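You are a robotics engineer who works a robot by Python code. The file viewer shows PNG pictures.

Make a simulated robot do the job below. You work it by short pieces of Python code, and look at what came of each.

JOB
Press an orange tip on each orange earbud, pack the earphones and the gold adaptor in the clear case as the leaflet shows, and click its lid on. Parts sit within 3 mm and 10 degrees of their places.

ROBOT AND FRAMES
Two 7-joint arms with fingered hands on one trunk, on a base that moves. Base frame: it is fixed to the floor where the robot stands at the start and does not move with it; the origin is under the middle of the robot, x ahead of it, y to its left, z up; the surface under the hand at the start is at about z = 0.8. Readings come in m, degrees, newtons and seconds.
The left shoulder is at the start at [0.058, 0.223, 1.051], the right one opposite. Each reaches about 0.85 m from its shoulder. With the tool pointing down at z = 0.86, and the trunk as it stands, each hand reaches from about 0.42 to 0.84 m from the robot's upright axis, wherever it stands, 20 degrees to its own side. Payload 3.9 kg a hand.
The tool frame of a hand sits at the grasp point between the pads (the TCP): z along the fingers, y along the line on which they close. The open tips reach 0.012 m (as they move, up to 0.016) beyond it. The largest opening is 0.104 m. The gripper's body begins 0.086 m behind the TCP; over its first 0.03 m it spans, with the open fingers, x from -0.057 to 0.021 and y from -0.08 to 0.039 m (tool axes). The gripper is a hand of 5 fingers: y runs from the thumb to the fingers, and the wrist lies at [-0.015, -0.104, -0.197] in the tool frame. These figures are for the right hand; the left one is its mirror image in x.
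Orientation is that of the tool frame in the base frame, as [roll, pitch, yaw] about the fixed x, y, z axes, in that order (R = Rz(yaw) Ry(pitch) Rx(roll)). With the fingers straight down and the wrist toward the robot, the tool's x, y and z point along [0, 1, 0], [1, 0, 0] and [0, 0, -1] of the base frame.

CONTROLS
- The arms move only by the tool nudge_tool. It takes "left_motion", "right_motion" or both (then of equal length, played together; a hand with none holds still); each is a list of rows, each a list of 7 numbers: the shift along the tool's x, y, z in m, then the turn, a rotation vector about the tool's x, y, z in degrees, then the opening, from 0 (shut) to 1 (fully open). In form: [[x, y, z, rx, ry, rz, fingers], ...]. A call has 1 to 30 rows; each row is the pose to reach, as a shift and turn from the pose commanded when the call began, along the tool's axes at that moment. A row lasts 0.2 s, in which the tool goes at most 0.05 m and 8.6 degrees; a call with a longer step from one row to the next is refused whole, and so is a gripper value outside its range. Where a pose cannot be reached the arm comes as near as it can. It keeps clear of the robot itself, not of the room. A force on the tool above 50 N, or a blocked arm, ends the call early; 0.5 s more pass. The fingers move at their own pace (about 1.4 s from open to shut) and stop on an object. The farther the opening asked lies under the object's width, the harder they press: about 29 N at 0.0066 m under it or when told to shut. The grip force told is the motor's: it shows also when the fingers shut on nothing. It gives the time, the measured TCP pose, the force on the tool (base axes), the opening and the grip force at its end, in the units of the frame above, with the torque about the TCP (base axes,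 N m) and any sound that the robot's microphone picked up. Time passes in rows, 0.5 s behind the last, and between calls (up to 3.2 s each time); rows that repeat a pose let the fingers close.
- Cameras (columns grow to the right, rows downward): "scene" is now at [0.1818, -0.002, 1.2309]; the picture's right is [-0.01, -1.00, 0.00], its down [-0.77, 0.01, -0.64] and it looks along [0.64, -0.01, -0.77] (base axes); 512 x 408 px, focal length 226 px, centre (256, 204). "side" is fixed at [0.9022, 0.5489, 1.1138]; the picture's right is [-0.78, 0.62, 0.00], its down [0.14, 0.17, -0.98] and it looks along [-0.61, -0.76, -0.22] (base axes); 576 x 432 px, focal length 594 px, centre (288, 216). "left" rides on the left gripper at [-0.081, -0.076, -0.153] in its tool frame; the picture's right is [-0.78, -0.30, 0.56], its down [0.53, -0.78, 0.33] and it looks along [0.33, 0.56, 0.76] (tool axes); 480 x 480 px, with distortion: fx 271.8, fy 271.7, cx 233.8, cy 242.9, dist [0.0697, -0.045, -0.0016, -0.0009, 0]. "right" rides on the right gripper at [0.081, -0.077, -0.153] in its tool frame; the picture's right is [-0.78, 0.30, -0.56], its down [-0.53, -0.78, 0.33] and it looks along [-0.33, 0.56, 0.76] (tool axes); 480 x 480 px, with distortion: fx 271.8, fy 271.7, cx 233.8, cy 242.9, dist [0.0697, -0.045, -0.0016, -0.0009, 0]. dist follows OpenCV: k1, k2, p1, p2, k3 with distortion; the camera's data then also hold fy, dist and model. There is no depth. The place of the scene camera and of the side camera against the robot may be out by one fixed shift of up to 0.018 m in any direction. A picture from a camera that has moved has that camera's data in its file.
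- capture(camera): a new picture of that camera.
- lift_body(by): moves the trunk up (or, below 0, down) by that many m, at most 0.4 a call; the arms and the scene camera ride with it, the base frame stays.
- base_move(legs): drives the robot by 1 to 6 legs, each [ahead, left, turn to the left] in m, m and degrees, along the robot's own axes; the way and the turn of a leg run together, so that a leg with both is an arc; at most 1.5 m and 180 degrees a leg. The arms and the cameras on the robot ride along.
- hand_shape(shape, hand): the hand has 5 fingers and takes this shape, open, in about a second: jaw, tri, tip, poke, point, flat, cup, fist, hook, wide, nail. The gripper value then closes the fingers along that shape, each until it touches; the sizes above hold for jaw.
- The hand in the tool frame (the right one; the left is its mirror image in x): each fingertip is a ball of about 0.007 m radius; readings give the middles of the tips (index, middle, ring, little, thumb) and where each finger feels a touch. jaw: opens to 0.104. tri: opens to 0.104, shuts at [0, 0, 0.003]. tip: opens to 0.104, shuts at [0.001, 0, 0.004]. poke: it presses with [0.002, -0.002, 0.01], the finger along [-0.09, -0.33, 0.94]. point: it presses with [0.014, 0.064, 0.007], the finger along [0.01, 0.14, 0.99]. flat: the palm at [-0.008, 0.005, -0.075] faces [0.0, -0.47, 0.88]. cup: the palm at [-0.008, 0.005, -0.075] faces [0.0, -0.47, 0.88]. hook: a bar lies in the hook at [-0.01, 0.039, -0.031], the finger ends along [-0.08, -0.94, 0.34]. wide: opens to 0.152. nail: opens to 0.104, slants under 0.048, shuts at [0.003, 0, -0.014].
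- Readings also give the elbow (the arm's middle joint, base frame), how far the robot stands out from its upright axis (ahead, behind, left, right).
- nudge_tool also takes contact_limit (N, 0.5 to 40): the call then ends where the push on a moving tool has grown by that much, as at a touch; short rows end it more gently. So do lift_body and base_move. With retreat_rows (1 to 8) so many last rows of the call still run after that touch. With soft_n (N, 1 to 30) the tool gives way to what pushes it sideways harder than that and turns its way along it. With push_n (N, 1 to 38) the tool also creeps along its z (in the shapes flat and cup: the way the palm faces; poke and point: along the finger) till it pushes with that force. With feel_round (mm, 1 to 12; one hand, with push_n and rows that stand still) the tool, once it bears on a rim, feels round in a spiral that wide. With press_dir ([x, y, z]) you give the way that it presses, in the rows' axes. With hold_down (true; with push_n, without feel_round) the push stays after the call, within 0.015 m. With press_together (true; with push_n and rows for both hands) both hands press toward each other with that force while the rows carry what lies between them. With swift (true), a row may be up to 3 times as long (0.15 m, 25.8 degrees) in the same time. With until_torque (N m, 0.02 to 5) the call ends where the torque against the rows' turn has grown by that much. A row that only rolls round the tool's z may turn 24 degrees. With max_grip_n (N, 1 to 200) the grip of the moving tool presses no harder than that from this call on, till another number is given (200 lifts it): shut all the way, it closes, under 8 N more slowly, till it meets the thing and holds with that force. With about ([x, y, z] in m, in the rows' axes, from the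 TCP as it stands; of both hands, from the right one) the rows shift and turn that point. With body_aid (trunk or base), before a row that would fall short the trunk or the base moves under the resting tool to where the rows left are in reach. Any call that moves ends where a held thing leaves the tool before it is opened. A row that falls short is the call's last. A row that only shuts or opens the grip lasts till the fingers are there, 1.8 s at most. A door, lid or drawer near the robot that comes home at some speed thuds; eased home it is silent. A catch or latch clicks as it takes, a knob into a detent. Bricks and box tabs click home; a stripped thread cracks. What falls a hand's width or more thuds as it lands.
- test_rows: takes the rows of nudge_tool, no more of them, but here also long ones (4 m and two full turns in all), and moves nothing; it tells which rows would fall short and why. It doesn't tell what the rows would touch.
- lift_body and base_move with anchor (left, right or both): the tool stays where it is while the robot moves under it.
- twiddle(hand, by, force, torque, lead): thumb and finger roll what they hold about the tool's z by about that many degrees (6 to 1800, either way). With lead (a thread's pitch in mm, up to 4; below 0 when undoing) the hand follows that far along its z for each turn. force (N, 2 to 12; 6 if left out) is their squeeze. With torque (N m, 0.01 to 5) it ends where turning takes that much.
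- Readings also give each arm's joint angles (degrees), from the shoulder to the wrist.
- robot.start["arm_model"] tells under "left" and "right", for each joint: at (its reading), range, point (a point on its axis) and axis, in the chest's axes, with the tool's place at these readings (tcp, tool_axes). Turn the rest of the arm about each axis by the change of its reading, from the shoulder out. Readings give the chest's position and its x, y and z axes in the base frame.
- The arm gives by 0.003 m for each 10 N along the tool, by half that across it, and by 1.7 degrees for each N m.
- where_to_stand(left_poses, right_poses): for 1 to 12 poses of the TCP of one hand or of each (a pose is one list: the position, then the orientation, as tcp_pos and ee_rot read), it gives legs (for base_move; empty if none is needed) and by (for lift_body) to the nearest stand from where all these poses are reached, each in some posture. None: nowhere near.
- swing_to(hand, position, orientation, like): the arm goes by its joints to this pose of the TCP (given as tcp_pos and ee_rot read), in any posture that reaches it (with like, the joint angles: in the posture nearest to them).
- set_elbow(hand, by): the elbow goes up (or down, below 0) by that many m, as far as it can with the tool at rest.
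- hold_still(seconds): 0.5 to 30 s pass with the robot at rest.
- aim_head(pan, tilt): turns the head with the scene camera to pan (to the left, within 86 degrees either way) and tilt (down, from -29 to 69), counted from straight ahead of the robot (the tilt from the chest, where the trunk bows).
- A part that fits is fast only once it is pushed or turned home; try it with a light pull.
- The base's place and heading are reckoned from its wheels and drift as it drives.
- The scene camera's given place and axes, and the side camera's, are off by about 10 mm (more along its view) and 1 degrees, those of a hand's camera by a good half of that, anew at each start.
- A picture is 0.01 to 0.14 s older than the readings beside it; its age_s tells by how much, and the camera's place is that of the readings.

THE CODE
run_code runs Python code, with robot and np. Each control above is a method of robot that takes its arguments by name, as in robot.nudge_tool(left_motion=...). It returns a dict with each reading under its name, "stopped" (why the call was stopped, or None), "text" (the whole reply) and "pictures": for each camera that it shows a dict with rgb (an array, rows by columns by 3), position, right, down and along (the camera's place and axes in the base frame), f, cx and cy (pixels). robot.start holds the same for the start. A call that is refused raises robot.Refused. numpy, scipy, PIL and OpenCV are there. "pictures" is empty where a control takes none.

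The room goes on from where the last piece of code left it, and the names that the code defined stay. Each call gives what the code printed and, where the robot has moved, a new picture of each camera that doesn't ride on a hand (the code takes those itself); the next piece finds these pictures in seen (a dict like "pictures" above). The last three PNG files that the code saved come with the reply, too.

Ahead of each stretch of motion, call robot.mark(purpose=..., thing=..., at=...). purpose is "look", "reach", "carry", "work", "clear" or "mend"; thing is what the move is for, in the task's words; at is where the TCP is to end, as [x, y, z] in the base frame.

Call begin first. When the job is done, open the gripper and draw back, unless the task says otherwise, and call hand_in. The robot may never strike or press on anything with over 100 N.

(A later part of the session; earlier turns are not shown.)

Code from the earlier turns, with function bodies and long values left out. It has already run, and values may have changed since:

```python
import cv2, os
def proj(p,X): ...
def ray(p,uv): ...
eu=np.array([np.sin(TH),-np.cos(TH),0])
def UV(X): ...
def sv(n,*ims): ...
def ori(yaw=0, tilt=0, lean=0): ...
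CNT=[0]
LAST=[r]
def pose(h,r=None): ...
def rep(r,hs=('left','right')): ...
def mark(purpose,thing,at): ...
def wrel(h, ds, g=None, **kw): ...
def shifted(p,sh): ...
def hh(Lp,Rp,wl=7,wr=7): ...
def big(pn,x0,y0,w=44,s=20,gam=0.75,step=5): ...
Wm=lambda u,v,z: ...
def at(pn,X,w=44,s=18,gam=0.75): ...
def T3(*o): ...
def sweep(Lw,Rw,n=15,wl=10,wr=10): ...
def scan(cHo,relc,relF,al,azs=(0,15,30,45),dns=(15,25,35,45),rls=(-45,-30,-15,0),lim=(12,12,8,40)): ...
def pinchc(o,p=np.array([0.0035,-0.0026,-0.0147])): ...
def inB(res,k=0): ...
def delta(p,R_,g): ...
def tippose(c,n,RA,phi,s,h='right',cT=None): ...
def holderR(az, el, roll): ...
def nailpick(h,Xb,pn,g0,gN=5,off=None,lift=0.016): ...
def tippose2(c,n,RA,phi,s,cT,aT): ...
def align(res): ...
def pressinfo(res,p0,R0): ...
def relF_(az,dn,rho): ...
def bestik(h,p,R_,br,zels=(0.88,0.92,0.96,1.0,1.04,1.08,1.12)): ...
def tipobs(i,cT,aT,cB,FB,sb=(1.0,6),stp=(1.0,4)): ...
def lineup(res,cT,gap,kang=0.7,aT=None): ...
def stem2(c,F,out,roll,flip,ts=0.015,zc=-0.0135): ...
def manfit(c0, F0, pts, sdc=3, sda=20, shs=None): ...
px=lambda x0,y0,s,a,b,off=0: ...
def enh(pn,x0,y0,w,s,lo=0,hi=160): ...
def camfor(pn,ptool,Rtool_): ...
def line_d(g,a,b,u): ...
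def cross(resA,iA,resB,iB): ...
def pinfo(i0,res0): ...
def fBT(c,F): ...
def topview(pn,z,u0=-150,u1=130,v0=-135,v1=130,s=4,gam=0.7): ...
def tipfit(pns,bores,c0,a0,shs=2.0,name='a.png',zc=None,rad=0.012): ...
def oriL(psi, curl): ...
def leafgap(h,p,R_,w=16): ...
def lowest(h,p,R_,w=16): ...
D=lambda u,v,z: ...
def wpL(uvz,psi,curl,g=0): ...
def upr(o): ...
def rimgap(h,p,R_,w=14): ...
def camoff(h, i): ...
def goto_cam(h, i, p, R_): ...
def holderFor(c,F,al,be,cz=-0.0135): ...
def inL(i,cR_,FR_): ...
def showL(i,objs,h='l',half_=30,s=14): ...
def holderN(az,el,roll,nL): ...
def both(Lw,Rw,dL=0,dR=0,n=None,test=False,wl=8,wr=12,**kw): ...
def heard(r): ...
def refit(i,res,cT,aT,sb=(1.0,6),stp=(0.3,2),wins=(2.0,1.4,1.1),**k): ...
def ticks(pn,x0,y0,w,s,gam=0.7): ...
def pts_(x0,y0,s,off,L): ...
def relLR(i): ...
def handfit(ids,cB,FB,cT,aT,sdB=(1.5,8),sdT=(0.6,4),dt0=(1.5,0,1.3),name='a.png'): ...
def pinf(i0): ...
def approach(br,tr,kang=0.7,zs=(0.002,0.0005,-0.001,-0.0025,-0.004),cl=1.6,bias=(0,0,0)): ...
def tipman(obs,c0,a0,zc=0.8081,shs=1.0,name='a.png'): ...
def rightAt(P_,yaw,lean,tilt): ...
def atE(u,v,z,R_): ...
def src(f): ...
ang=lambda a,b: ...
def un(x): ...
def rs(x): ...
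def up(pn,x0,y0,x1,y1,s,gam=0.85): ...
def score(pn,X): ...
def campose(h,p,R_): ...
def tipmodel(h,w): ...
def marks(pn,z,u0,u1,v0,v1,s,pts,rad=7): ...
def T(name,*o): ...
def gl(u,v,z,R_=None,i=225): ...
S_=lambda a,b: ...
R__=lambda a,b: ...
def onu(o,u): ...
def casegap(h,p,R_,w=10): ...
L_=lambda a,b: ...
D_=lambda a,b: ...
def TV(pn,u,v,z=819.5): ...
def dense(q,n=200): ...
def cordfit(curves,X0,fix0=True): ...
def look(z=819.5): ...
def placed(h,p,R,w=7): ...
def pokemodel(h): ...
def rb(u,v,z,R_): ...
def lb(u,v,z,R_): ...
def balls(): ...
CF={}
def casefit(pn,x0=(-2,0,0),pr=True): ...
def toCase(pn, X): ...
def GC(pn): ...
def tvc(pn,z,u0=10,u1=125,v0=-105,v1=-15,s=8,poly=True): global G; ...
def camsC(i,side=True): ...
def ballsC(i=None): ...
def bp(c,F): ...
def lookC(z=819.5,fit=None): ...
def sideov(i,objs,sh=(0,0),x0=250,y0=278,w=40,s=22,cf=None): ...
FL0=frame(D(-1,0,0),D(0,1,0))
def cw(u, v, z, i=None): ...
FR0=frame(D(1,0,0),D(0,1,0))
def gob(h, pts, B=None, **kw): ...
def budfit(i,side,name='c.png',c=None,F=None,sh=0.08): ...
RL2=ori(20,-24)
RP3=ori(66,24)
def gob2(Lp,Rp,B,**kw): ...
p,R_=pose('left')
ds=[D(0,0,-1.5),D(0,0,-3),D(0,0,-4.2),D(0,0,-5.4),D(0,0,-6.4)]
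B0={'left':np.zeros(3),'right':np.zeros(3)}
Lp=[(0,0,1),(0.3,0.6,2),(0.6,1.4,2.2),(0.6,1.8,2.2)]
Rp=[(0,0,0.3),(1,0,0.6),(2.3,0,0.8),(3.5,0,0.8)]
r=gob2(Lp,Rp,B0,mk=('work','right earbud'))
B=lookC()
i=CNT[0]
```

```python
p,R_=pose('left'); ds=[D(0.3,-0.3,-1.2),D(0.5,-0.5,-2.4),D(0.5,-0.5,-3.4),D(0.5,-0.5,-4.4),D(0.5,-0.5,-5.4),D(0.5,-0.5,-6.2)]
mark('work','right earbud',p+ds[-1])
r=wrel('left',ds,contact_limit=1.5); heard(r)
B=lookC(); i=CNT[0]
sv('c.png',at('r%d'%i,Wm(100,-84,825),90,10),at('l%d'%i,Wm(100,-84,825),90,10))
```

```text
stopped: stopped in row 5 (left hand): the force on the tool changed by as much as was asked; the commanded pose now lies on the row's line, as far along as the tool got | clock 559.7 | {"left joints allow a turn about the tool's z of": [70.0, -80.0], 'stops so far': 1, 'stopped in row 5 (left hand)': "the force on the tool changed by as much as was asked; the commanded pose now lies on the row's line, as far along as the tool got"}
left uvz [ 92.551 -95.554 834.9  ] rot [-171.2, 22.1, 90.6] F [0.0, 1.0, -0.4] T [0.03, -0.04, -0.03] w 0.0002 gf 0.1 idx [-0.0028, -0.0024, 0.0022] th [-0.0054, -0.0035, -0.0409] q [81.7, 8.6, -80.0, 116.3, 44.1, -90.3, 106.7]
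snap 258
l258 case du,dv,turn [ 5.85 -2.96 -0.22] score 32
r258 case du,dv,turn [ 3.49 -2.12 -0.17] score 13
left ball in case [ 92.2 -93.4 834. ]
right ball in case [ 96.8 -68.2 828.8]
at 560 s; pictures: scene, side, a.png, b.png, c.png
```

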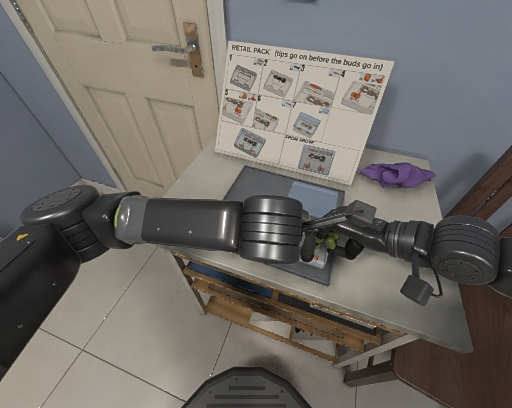

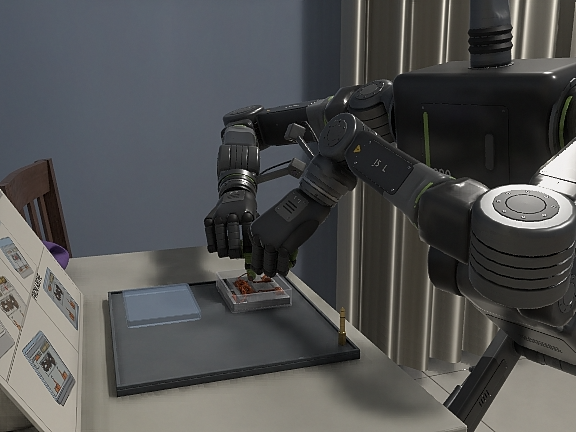

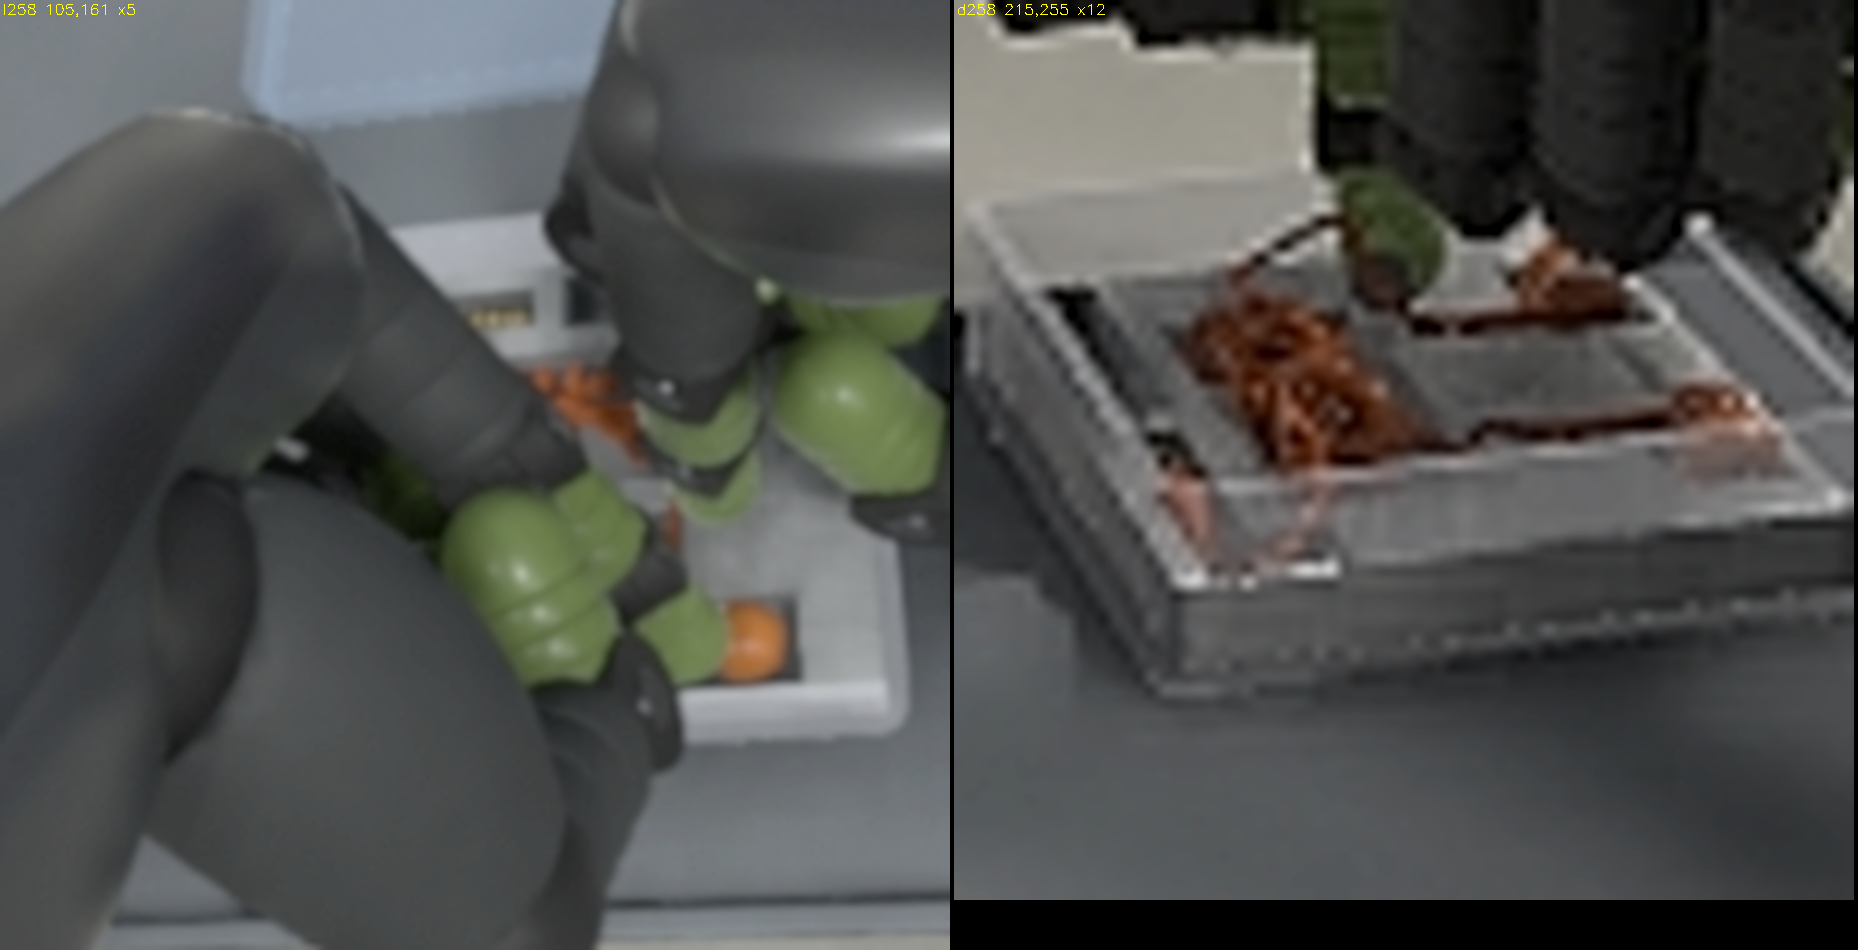

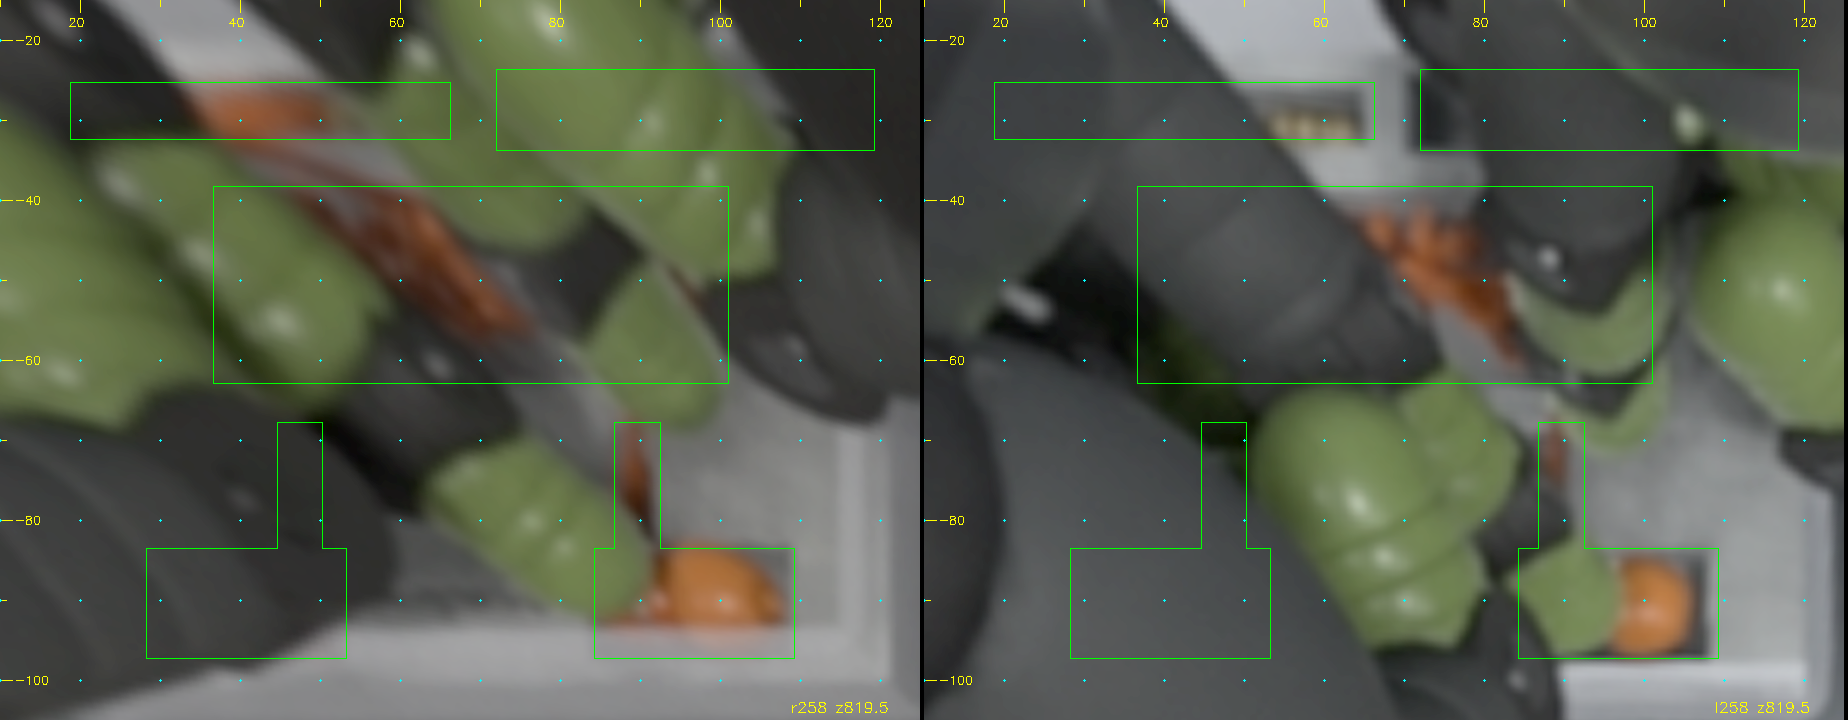

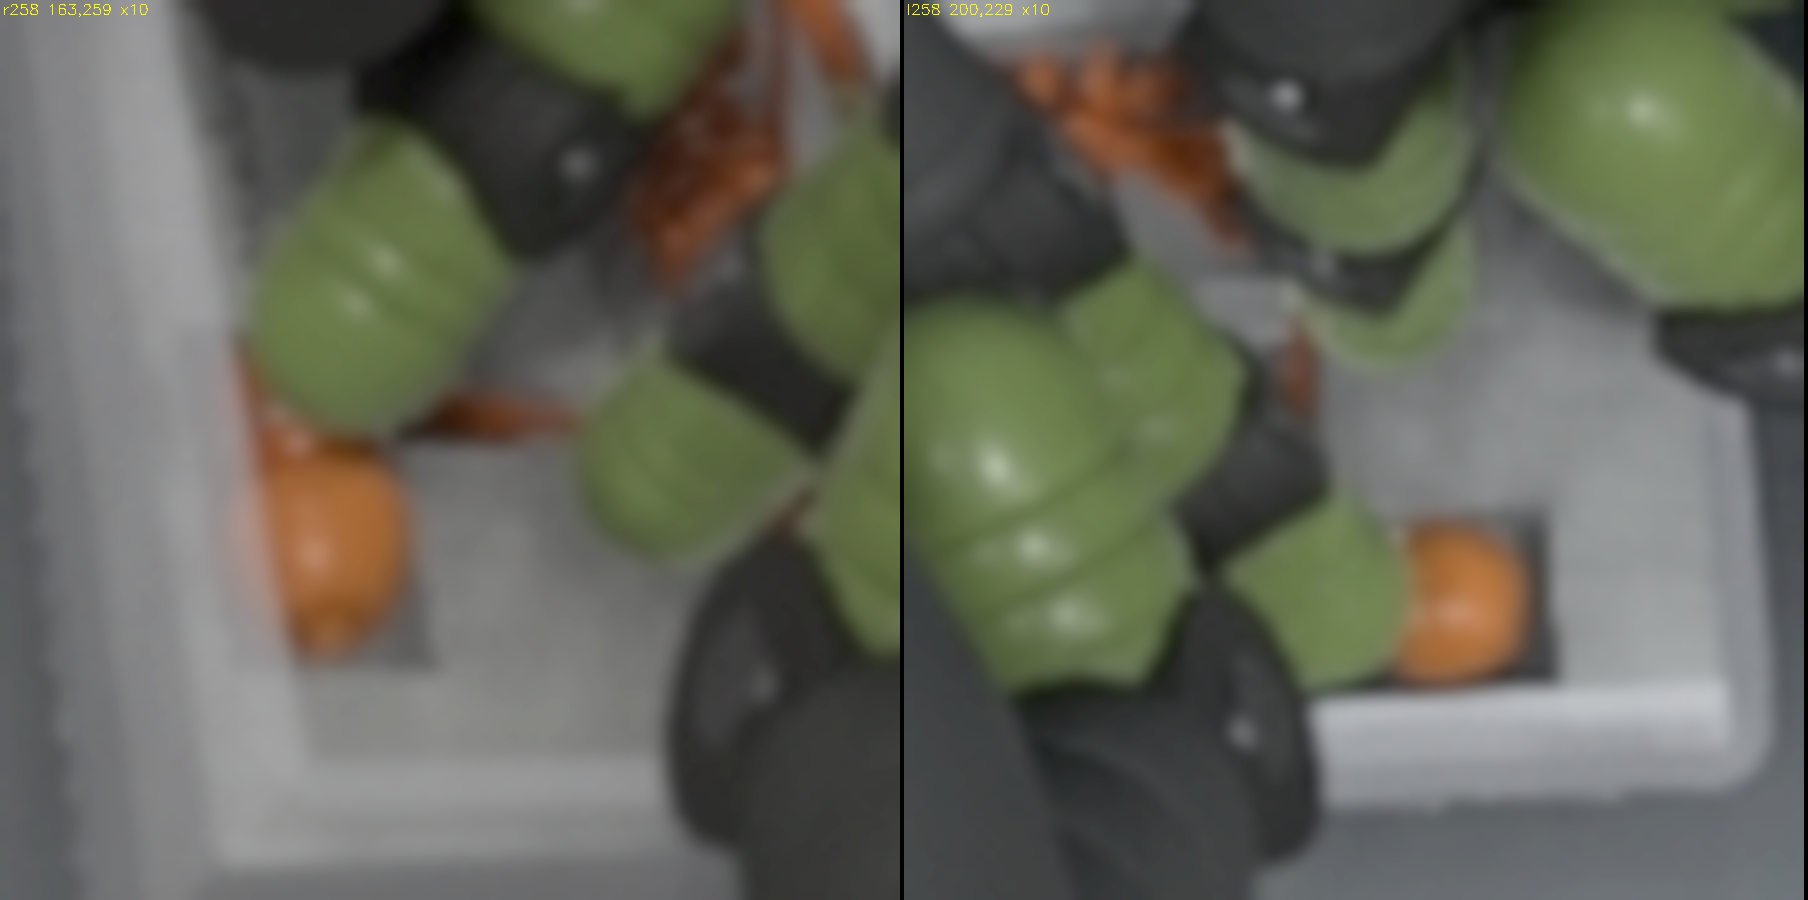

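```python
pl,_=pose('left'); pr_,_=pose('right')
Lw=[(pl+D(0,0,4),RL2,1.0),(pl+D(-6,0,18),RL2,1.0),lb(*cw(34,-88,868),ori(10,-20))]
Rw=[(pr_+D(3,0,3),RP3,1.0),(pr_+D(8,0,18),RP3,1.0),rb(*cw(128,-50,875),ori(76,20))]
both(Lw,Rw,n=8,test=True)
mark('clear','right earbud',Rw[-1][0])
r=both(Lw,Rw,n=8)
B=lookC(); i=CNT[0]
cL,FL=budfit(i,'L',None); cR,FR=budfit(i,'R',None)
cf=(CF['l%d'%i]+CF['r%d'%i])/2
sv('c.png',sideov(i,[(Wm(47.5,-90.5,819),FL0),(Wm(89.7,-90.5,819),FR0)],(-0.55,0.15),250,268,44,20,cf=cf),big('d%d'%i,250,268,44,20,0.8))
```

```text
8 hands [11, 15, 24, 37, 52, 66, 76, 83] Lindex-Rindex
env [-5, 2, 9, 15, 19, 23, 25, 28]
every row is in reach
stopped: None | clock 561.8 | {"left joints allow a turn about the tool's z of": [240.0, -90.0], "right joints allow a turn about the tool's z of": [60.0, -190.0], 'stops so far': 1}
left uvz [ 35.485 -92.21  870.9  ] rot [-176.4, 19.9, 80.1] F [0.7, -0.6, -0.6] T [0.02, 0.0, -0.02] w 0.0002 gf 0.1 idx [-0.0038, -0.0006, 0.0024] th [-0.0054, -0.0035, -0.0409] q [85.1, 19.1, -75.2, 121.4, 49.8, -86.1, 92.4]
right uvz [135.531 -50.022 876.9  ] rot [160.8, -4.8, 146.3] F [0.4, 0.1, 0.2] T [0.0, 0.0, -0.05] w 0.0 gf 0.1 idx [0.0023, 0.0014, 0.0031] th [0.0054, -0.0027, -0.042] q [71.4, 80.1, -64.8, 128.0, 102.5, -36.4, -15.7]
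snap 259
l259 case du,dv,turn [ 3.75 -3.36 -0.28] score 232
r259 case du,dv,turn [ 4.36 -2.47 -0.38] score 177
left ball in case [ 36.4 -90.3 870.8]
right ball in case [126.6 -50.3 874.1]
  fit [ 47.  -91.6 819.2] [[-1.0, 0.0, -0.09], [0.0, 1.0, -0.01]]
  shifts [-0. -0. -0. -0.]
   17.3 0 [ 29.8 -91.6 817.6]
   12 0 [ 35.1 -91.6 818.1]
   0 0 [ 47.  -91.6 819.2]
   -5.3 0 [ 52.3 -91.6 819.7]
   0 18.5 [ 47.  -73.1 819.1]
  fit [ 89.  -90.  818.2] [[0.99, -0.05, 0.09], [0.05, 1.0, 0.08]]
  shifts [ 0. -0. -0. -0.]
   17.3 0 [106.2 -90.9 819.8]
   12 0 [101.  -90.7 819.3]
   0 0 [ 89.  -90.  818.2]
   -5.3 0 [ 83.8 -89.7 817.7]
   0 18.5 [ 89.9 -71.6 819.7]
at 562 s; pictures: scene, side, a.png, b.png, c.png
```

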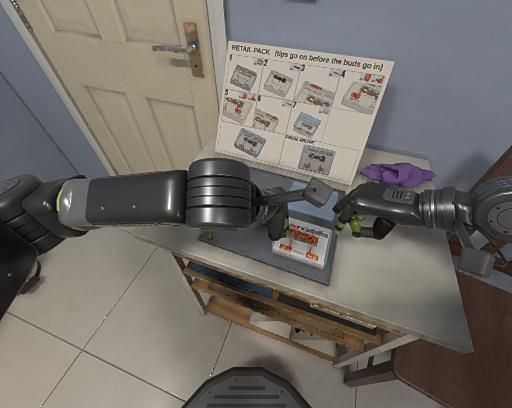

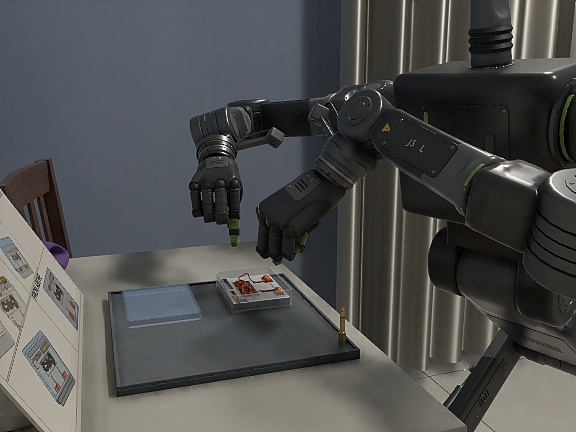

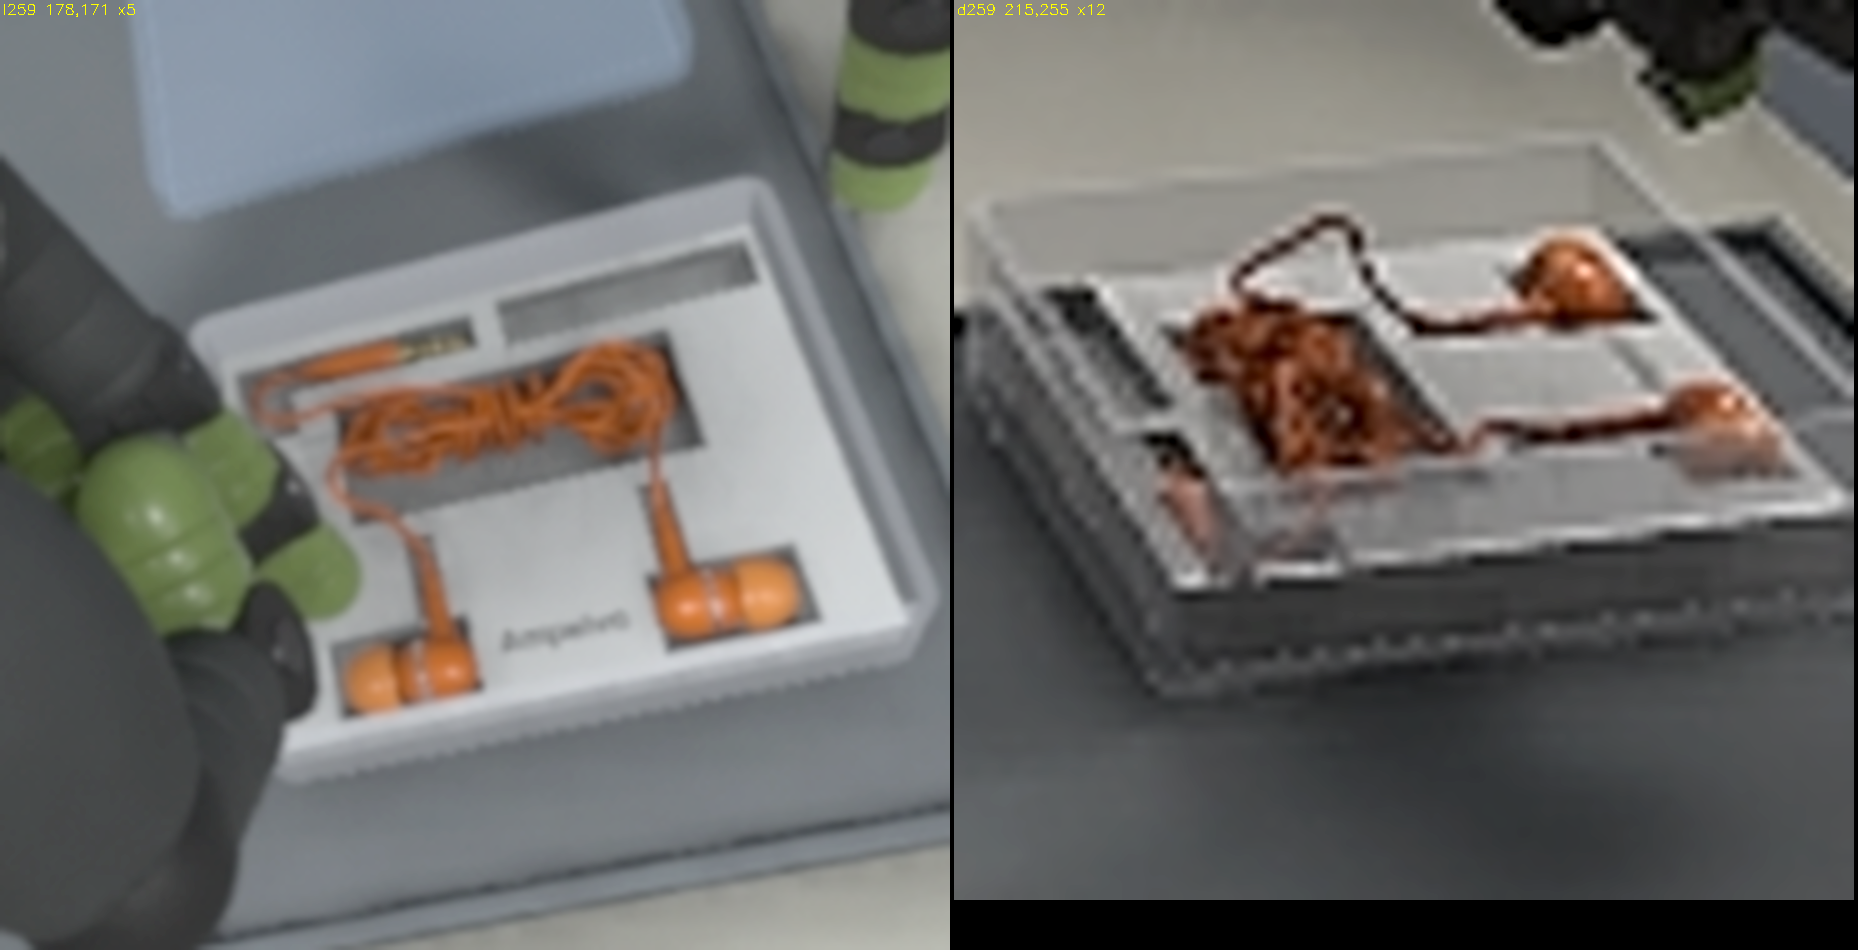

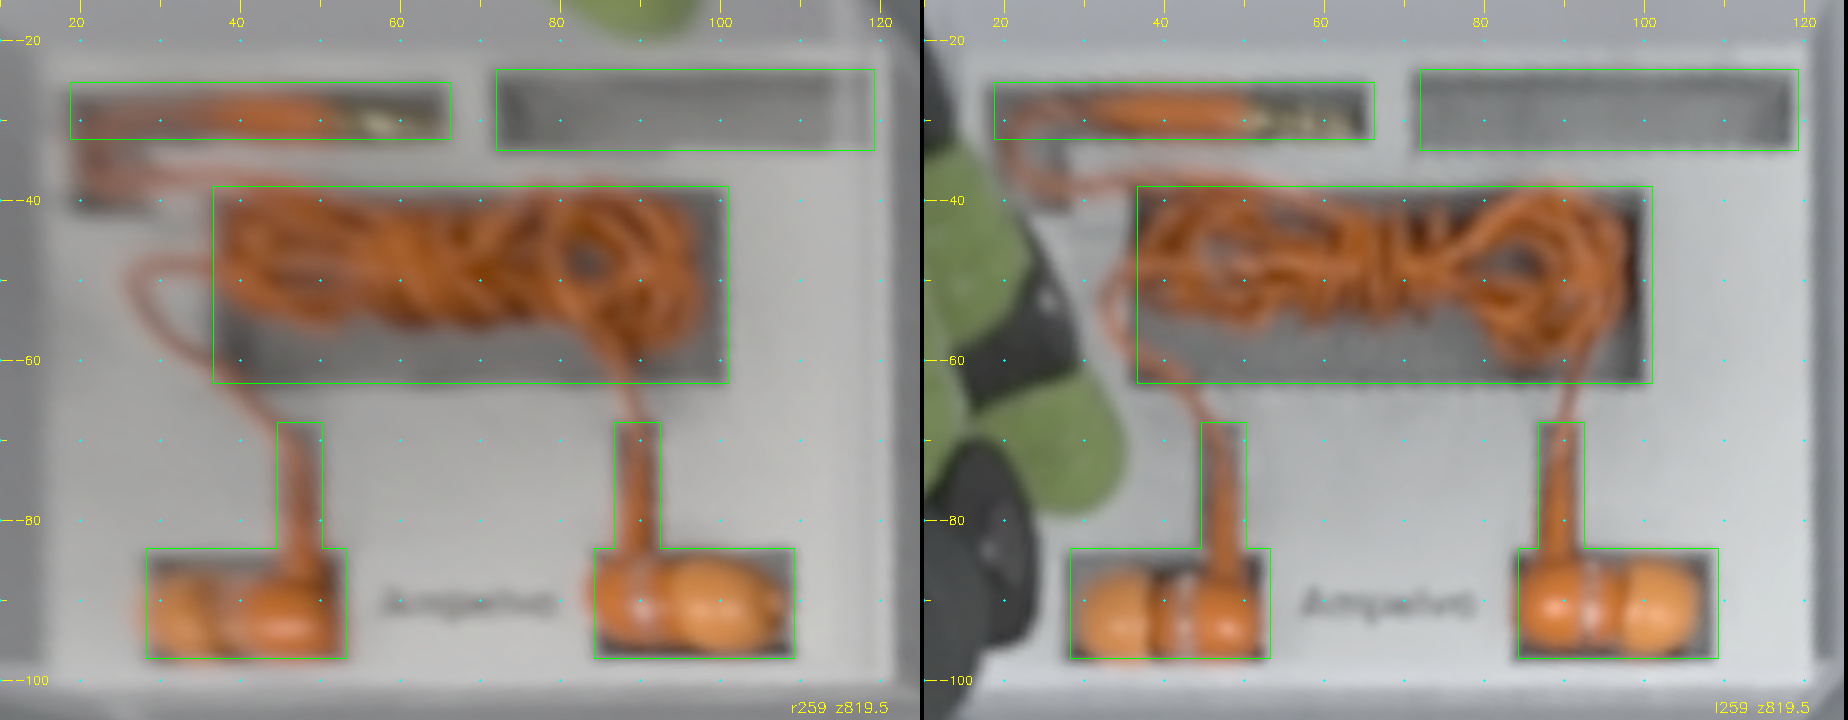

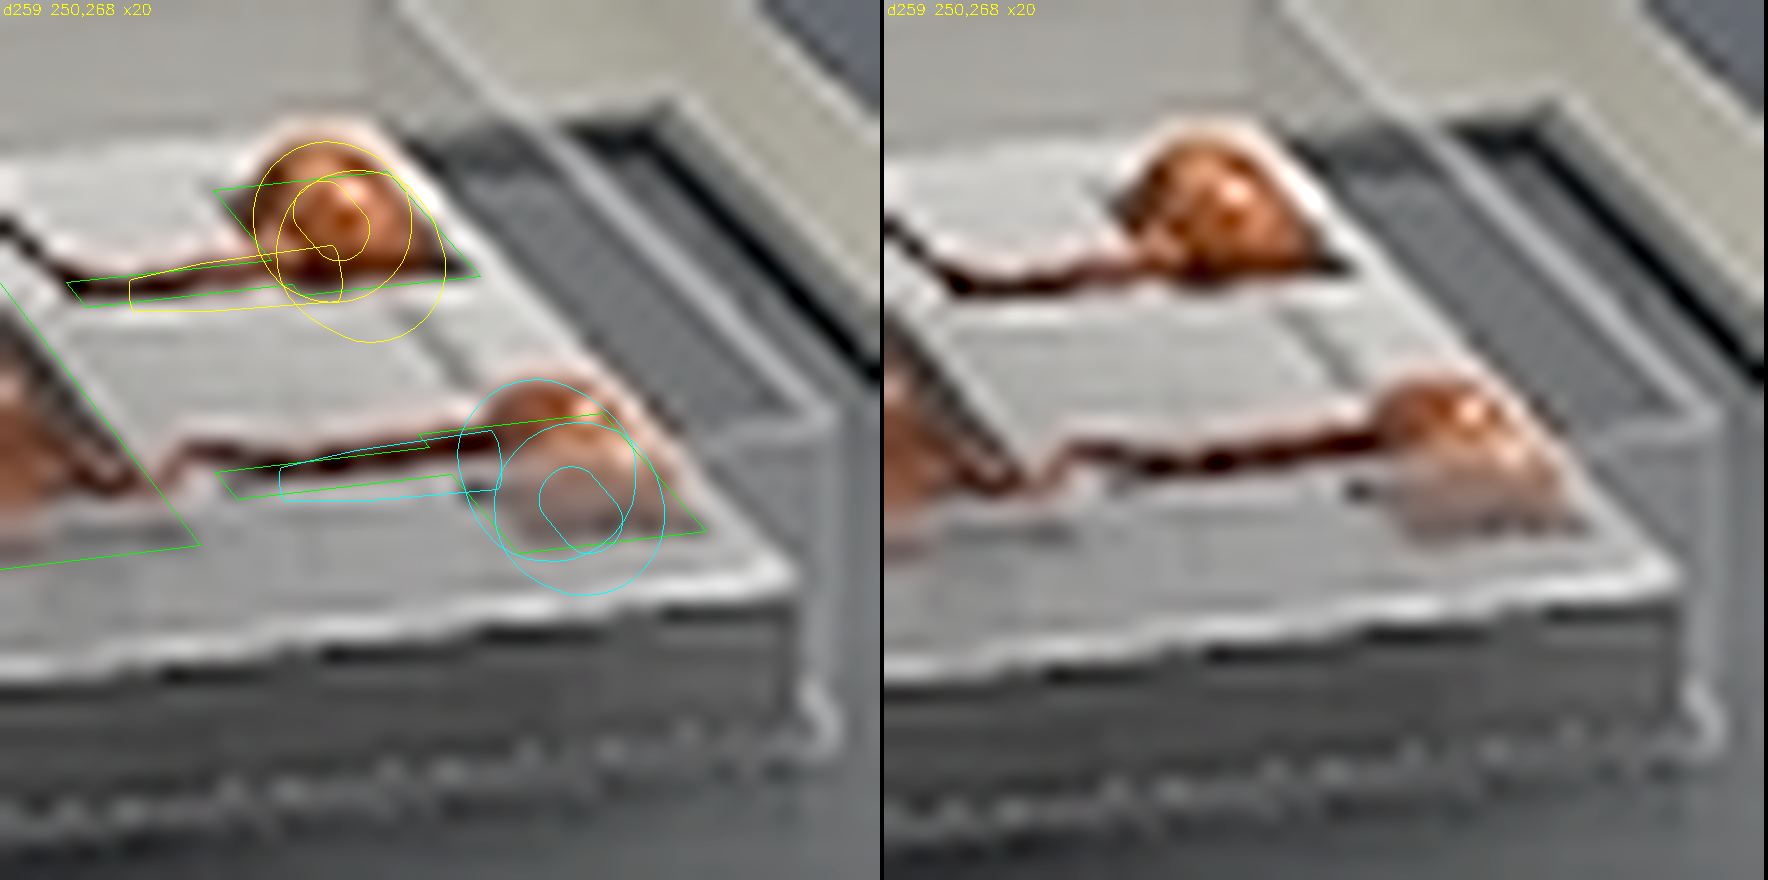

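```python
sv('a.png',tvc('r259',830,65,115,-85,-30,14,False),tvc('l259',830,65,115,-85,-30,14,False))
sv('b.png',big('d259',228,265,36,24,0.8),at('s259',Wm(92,-58,828),36,24))
for k in ('l259','r259','d259'): print(k,(UV(GC(k)['position'])*1000).round())
```

```text
l259 [  67. -161. 1052.]
r259 [ 225. -146. 1003.]
d259 [-720.  137. 1116.]
at 562 s; pictures: a.png, b.png
```

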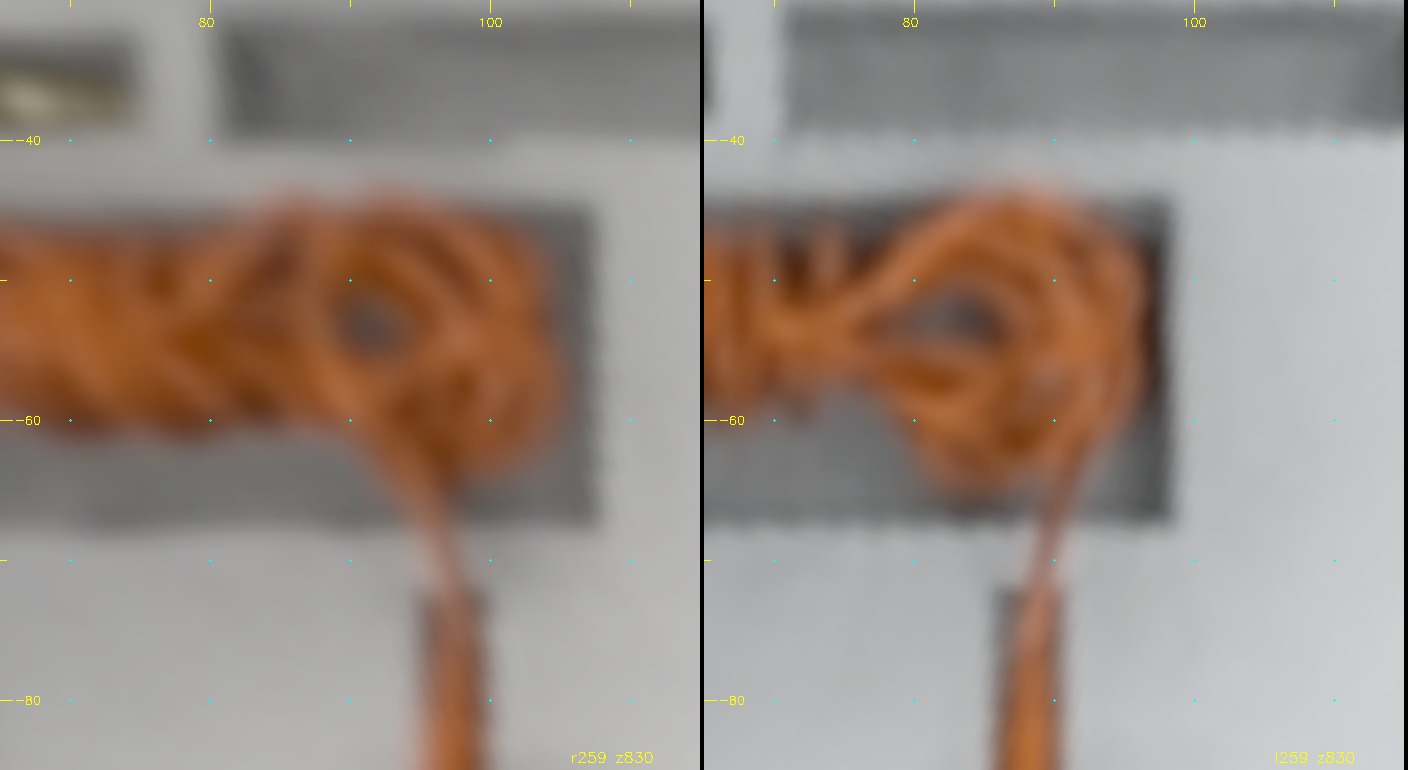

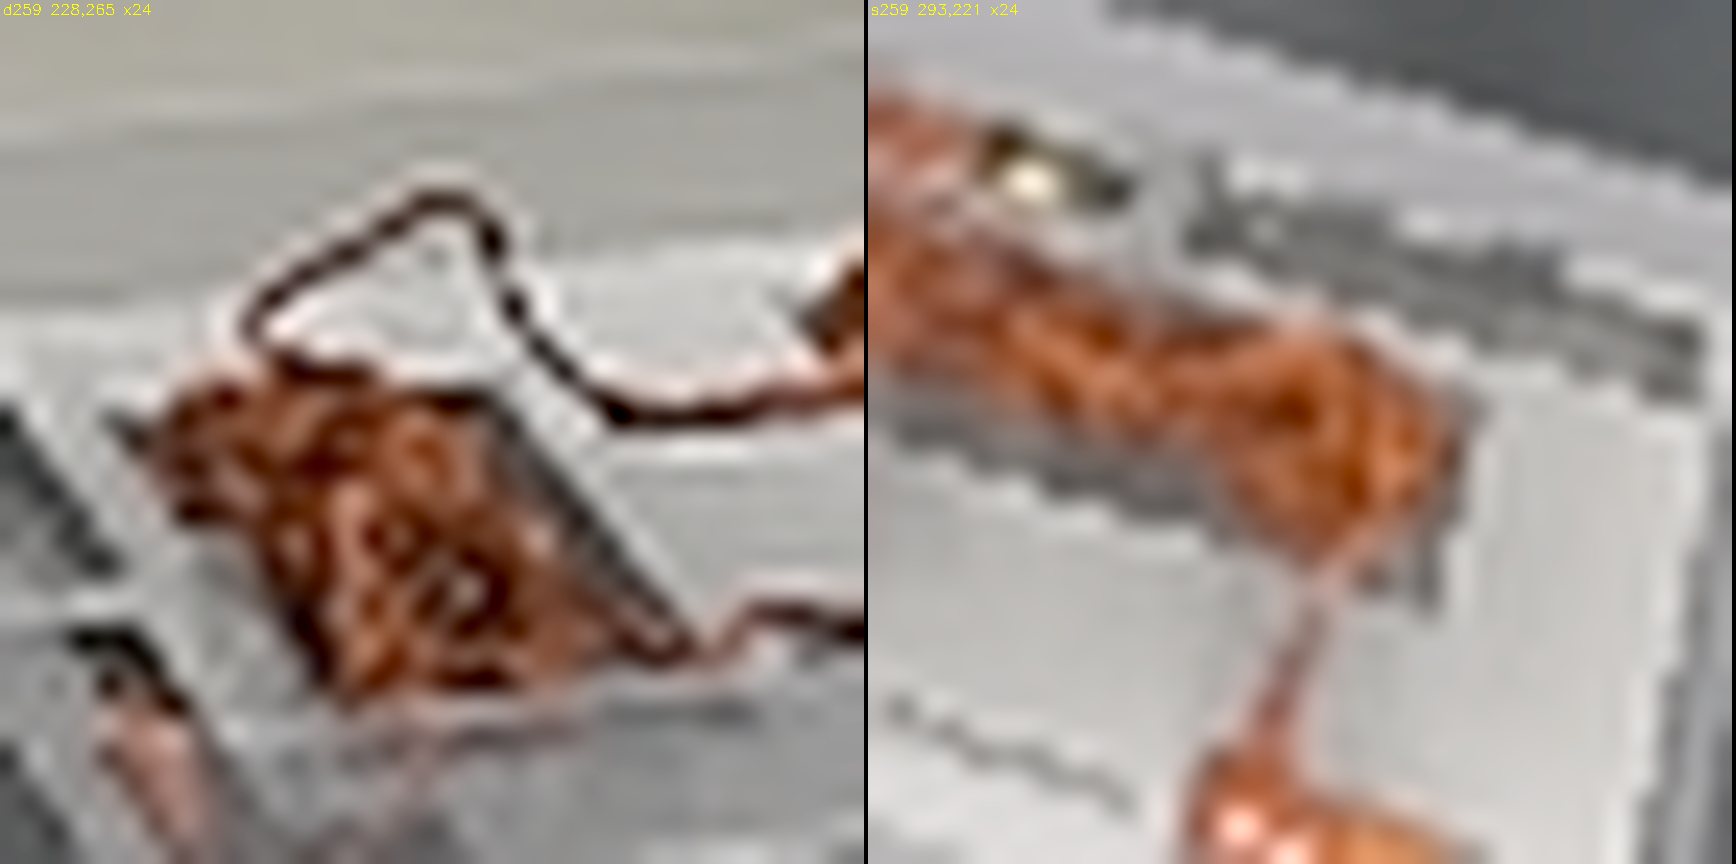

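```python
gd=shifted(GC('d259'),(-0.55,0.15)); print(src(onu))
def onU(g,q,u):
    d=ray(g,q); d=np.array(d).reshape(-1)[:3]; c=g['position']; t=(u/1000-UV(c)[0])/(d@eu); return (UV(c+t*d)*1000).round(1)
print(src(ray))
for (a,b),u in (((445,200),93),((495,245),92),((515,305),91),((615,415),90),((340,255),91),((255,325),86)):
    print(onU(gd,px(228,265,24,a,b),u))
# rim: far right wall top edge (u=123)
for a,b in ((100,135),(450,95),(800,55)): print('rim',onU(gd,px(228,265,24,a,b),123))
im=big('d259',210,260,85,11,0.8).copy(); f=lambda X:np.round((proj(gd,X)-[210,260]+0.5)*11).astype(np.int32)
for z,col in ((833,(0,255,0)),(808.1,(0,255,255))): cv2.polylines(im,[f(np.array([Wm(u,v,z) for u,v in ((14.2,-102.2),(123.5,-102.2),(123.5,-19),(14.2,-19))]))],True,col,1)
sv('a.png',im,big('d259',210,260,85,11,0.8))
```

```text
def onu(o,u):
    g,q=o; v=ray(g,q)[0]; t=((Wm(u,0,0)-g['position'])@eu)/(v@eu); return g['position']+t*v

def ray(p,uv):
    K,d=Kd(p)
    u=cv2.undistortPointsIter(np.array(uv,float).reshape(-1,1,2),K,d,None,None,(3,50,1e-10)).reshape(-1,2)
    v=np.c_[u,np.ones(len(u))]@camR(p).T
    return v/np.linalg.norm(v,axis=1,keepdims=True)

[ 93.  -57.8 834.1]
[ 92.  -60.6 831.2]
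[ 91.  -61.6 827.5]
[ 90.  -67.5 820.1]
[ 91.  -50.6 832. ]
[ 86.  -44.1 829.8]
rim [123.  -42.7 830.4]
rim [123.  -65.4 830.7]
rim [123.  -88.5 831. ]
at 562 s; pictures: a.png
```

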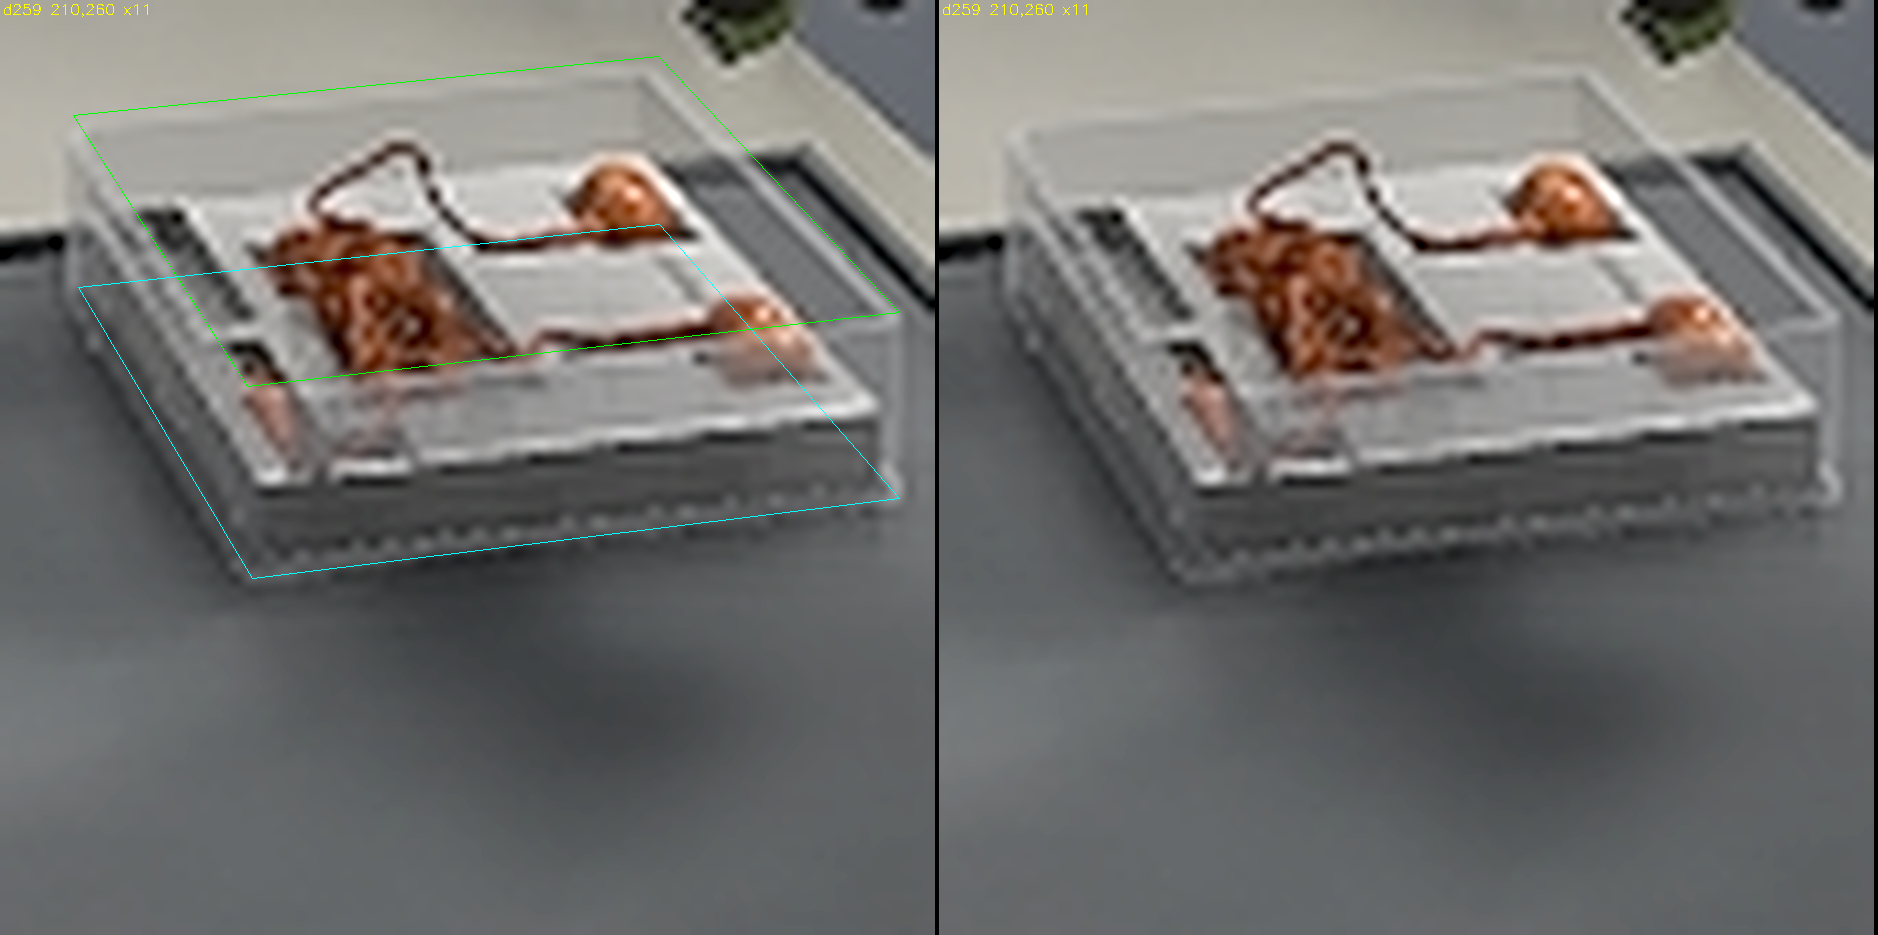

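```python
Lw=[lb(*cw(70,-90,856),ori(16,-23)),lb(*cw(90,-90.4,843),RL2)]
Rw=[rb(*cw(100,-55,856),ori(70,23)),rb(*cw(90,-56.5,847),RP3)]
both(Lw,Rw,n=7,test=True)
for a,b in (((91,-90.4,835),(90,-57,842)),((91,-90.4,835),(97,-58,834.5))): print(hh(lb(*cw(*a),RL2)[:2],rb(*cw(*b),RP3)[:2]))
```

```text
7 hands [75, 64, 48, 34, 25, 18, 13] Lindex-Rindex
env [26, 23, 20, 16, 11, 6, 3]
every row is in reach
[(np.float64(12.3), 'Lindex-Rindex'), (np.float64(20.9), 'Lcurl-Rindex'), (np.float64(23.5), 'Lindex-Rthumb')]
[(np.float64(16.0), 'Lindex-Rindex'), (np.float64(27.2), 'Lindex-Rthumb'), (np.float64(27.6), 'Lindex-Rcurl')]
at 562 s; pictures: scene, side
```

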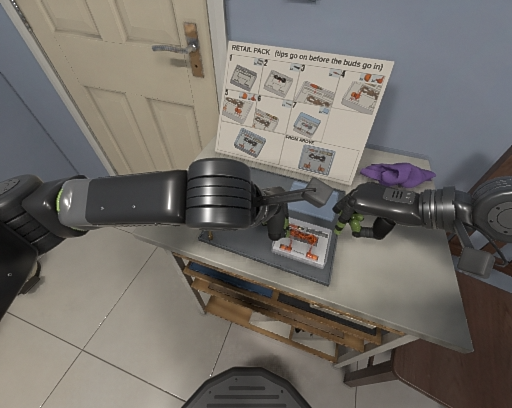

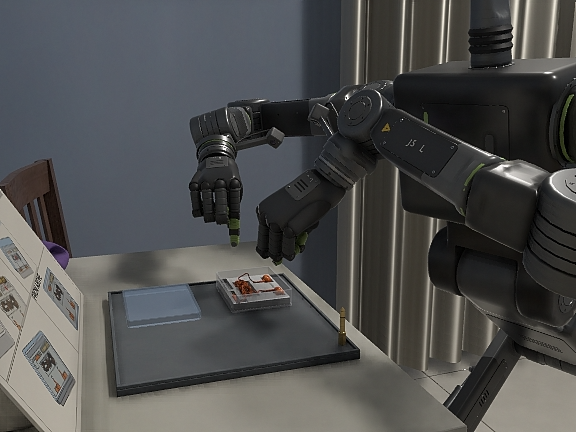

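```python
mark('reach','earphone cord',Rw[-1][0])
r=both(Lw,Rw,n=7)
B=lookC(); i=CNT[0]
sv('c.png',at('r%d'%i,Wm(98,-70,828),100,9),at('l%d'%i,Wm(98,-70,828),100,9))
```

```text
stopped: None | clock 563.6 | {"left joints allow a turn about the tool's z of": [70.0, -80.0], "right joints allow a turn about the tool's z of": [0.0, 0.0], 'stops so far': 1}
left uvz [ 92.667 -95.296 844.3  ] rot [-171.5, 22.3, 91.2] F [0.4, 0.1, 0.4] T [0.01, 0.02, 0.01] w 0.0002 gf 0.1 idx [-0.0038, -0.0006, 0.0024] th [-0.0054, -0.0035, -0.0409] q [82.1, 8.3, -78.6, 116.9, 44.5, -92.1, 107.0]
right uvz [ 97.474 -56.813 849.   ] rot [157.6, -9.8, 137.1] F [0.0, -0.1, 0.1] T [0.0, 0.01, 0.01] w 0.0 gf 0.0 idx [0.0023, 0.0014, 0.0031] th [0.0054, -0.0027, -0.042] q [66.7, 75.5, -68.2, 131.8, 73.2, -28.0, 16.1]
snap 260
l260 case du,dv,turn [ 5.05 -1.52 -0.17] score 47
r260 case du,dv,turn [ 4.92 -3.72  0.08] score 46
left ball in case [ 92.5 -92.4 844.9]
right ball in case [ 89.2 -56.2 847.1]
at 564 s; pictures: scene, side, a.png, b.png, c.png
```

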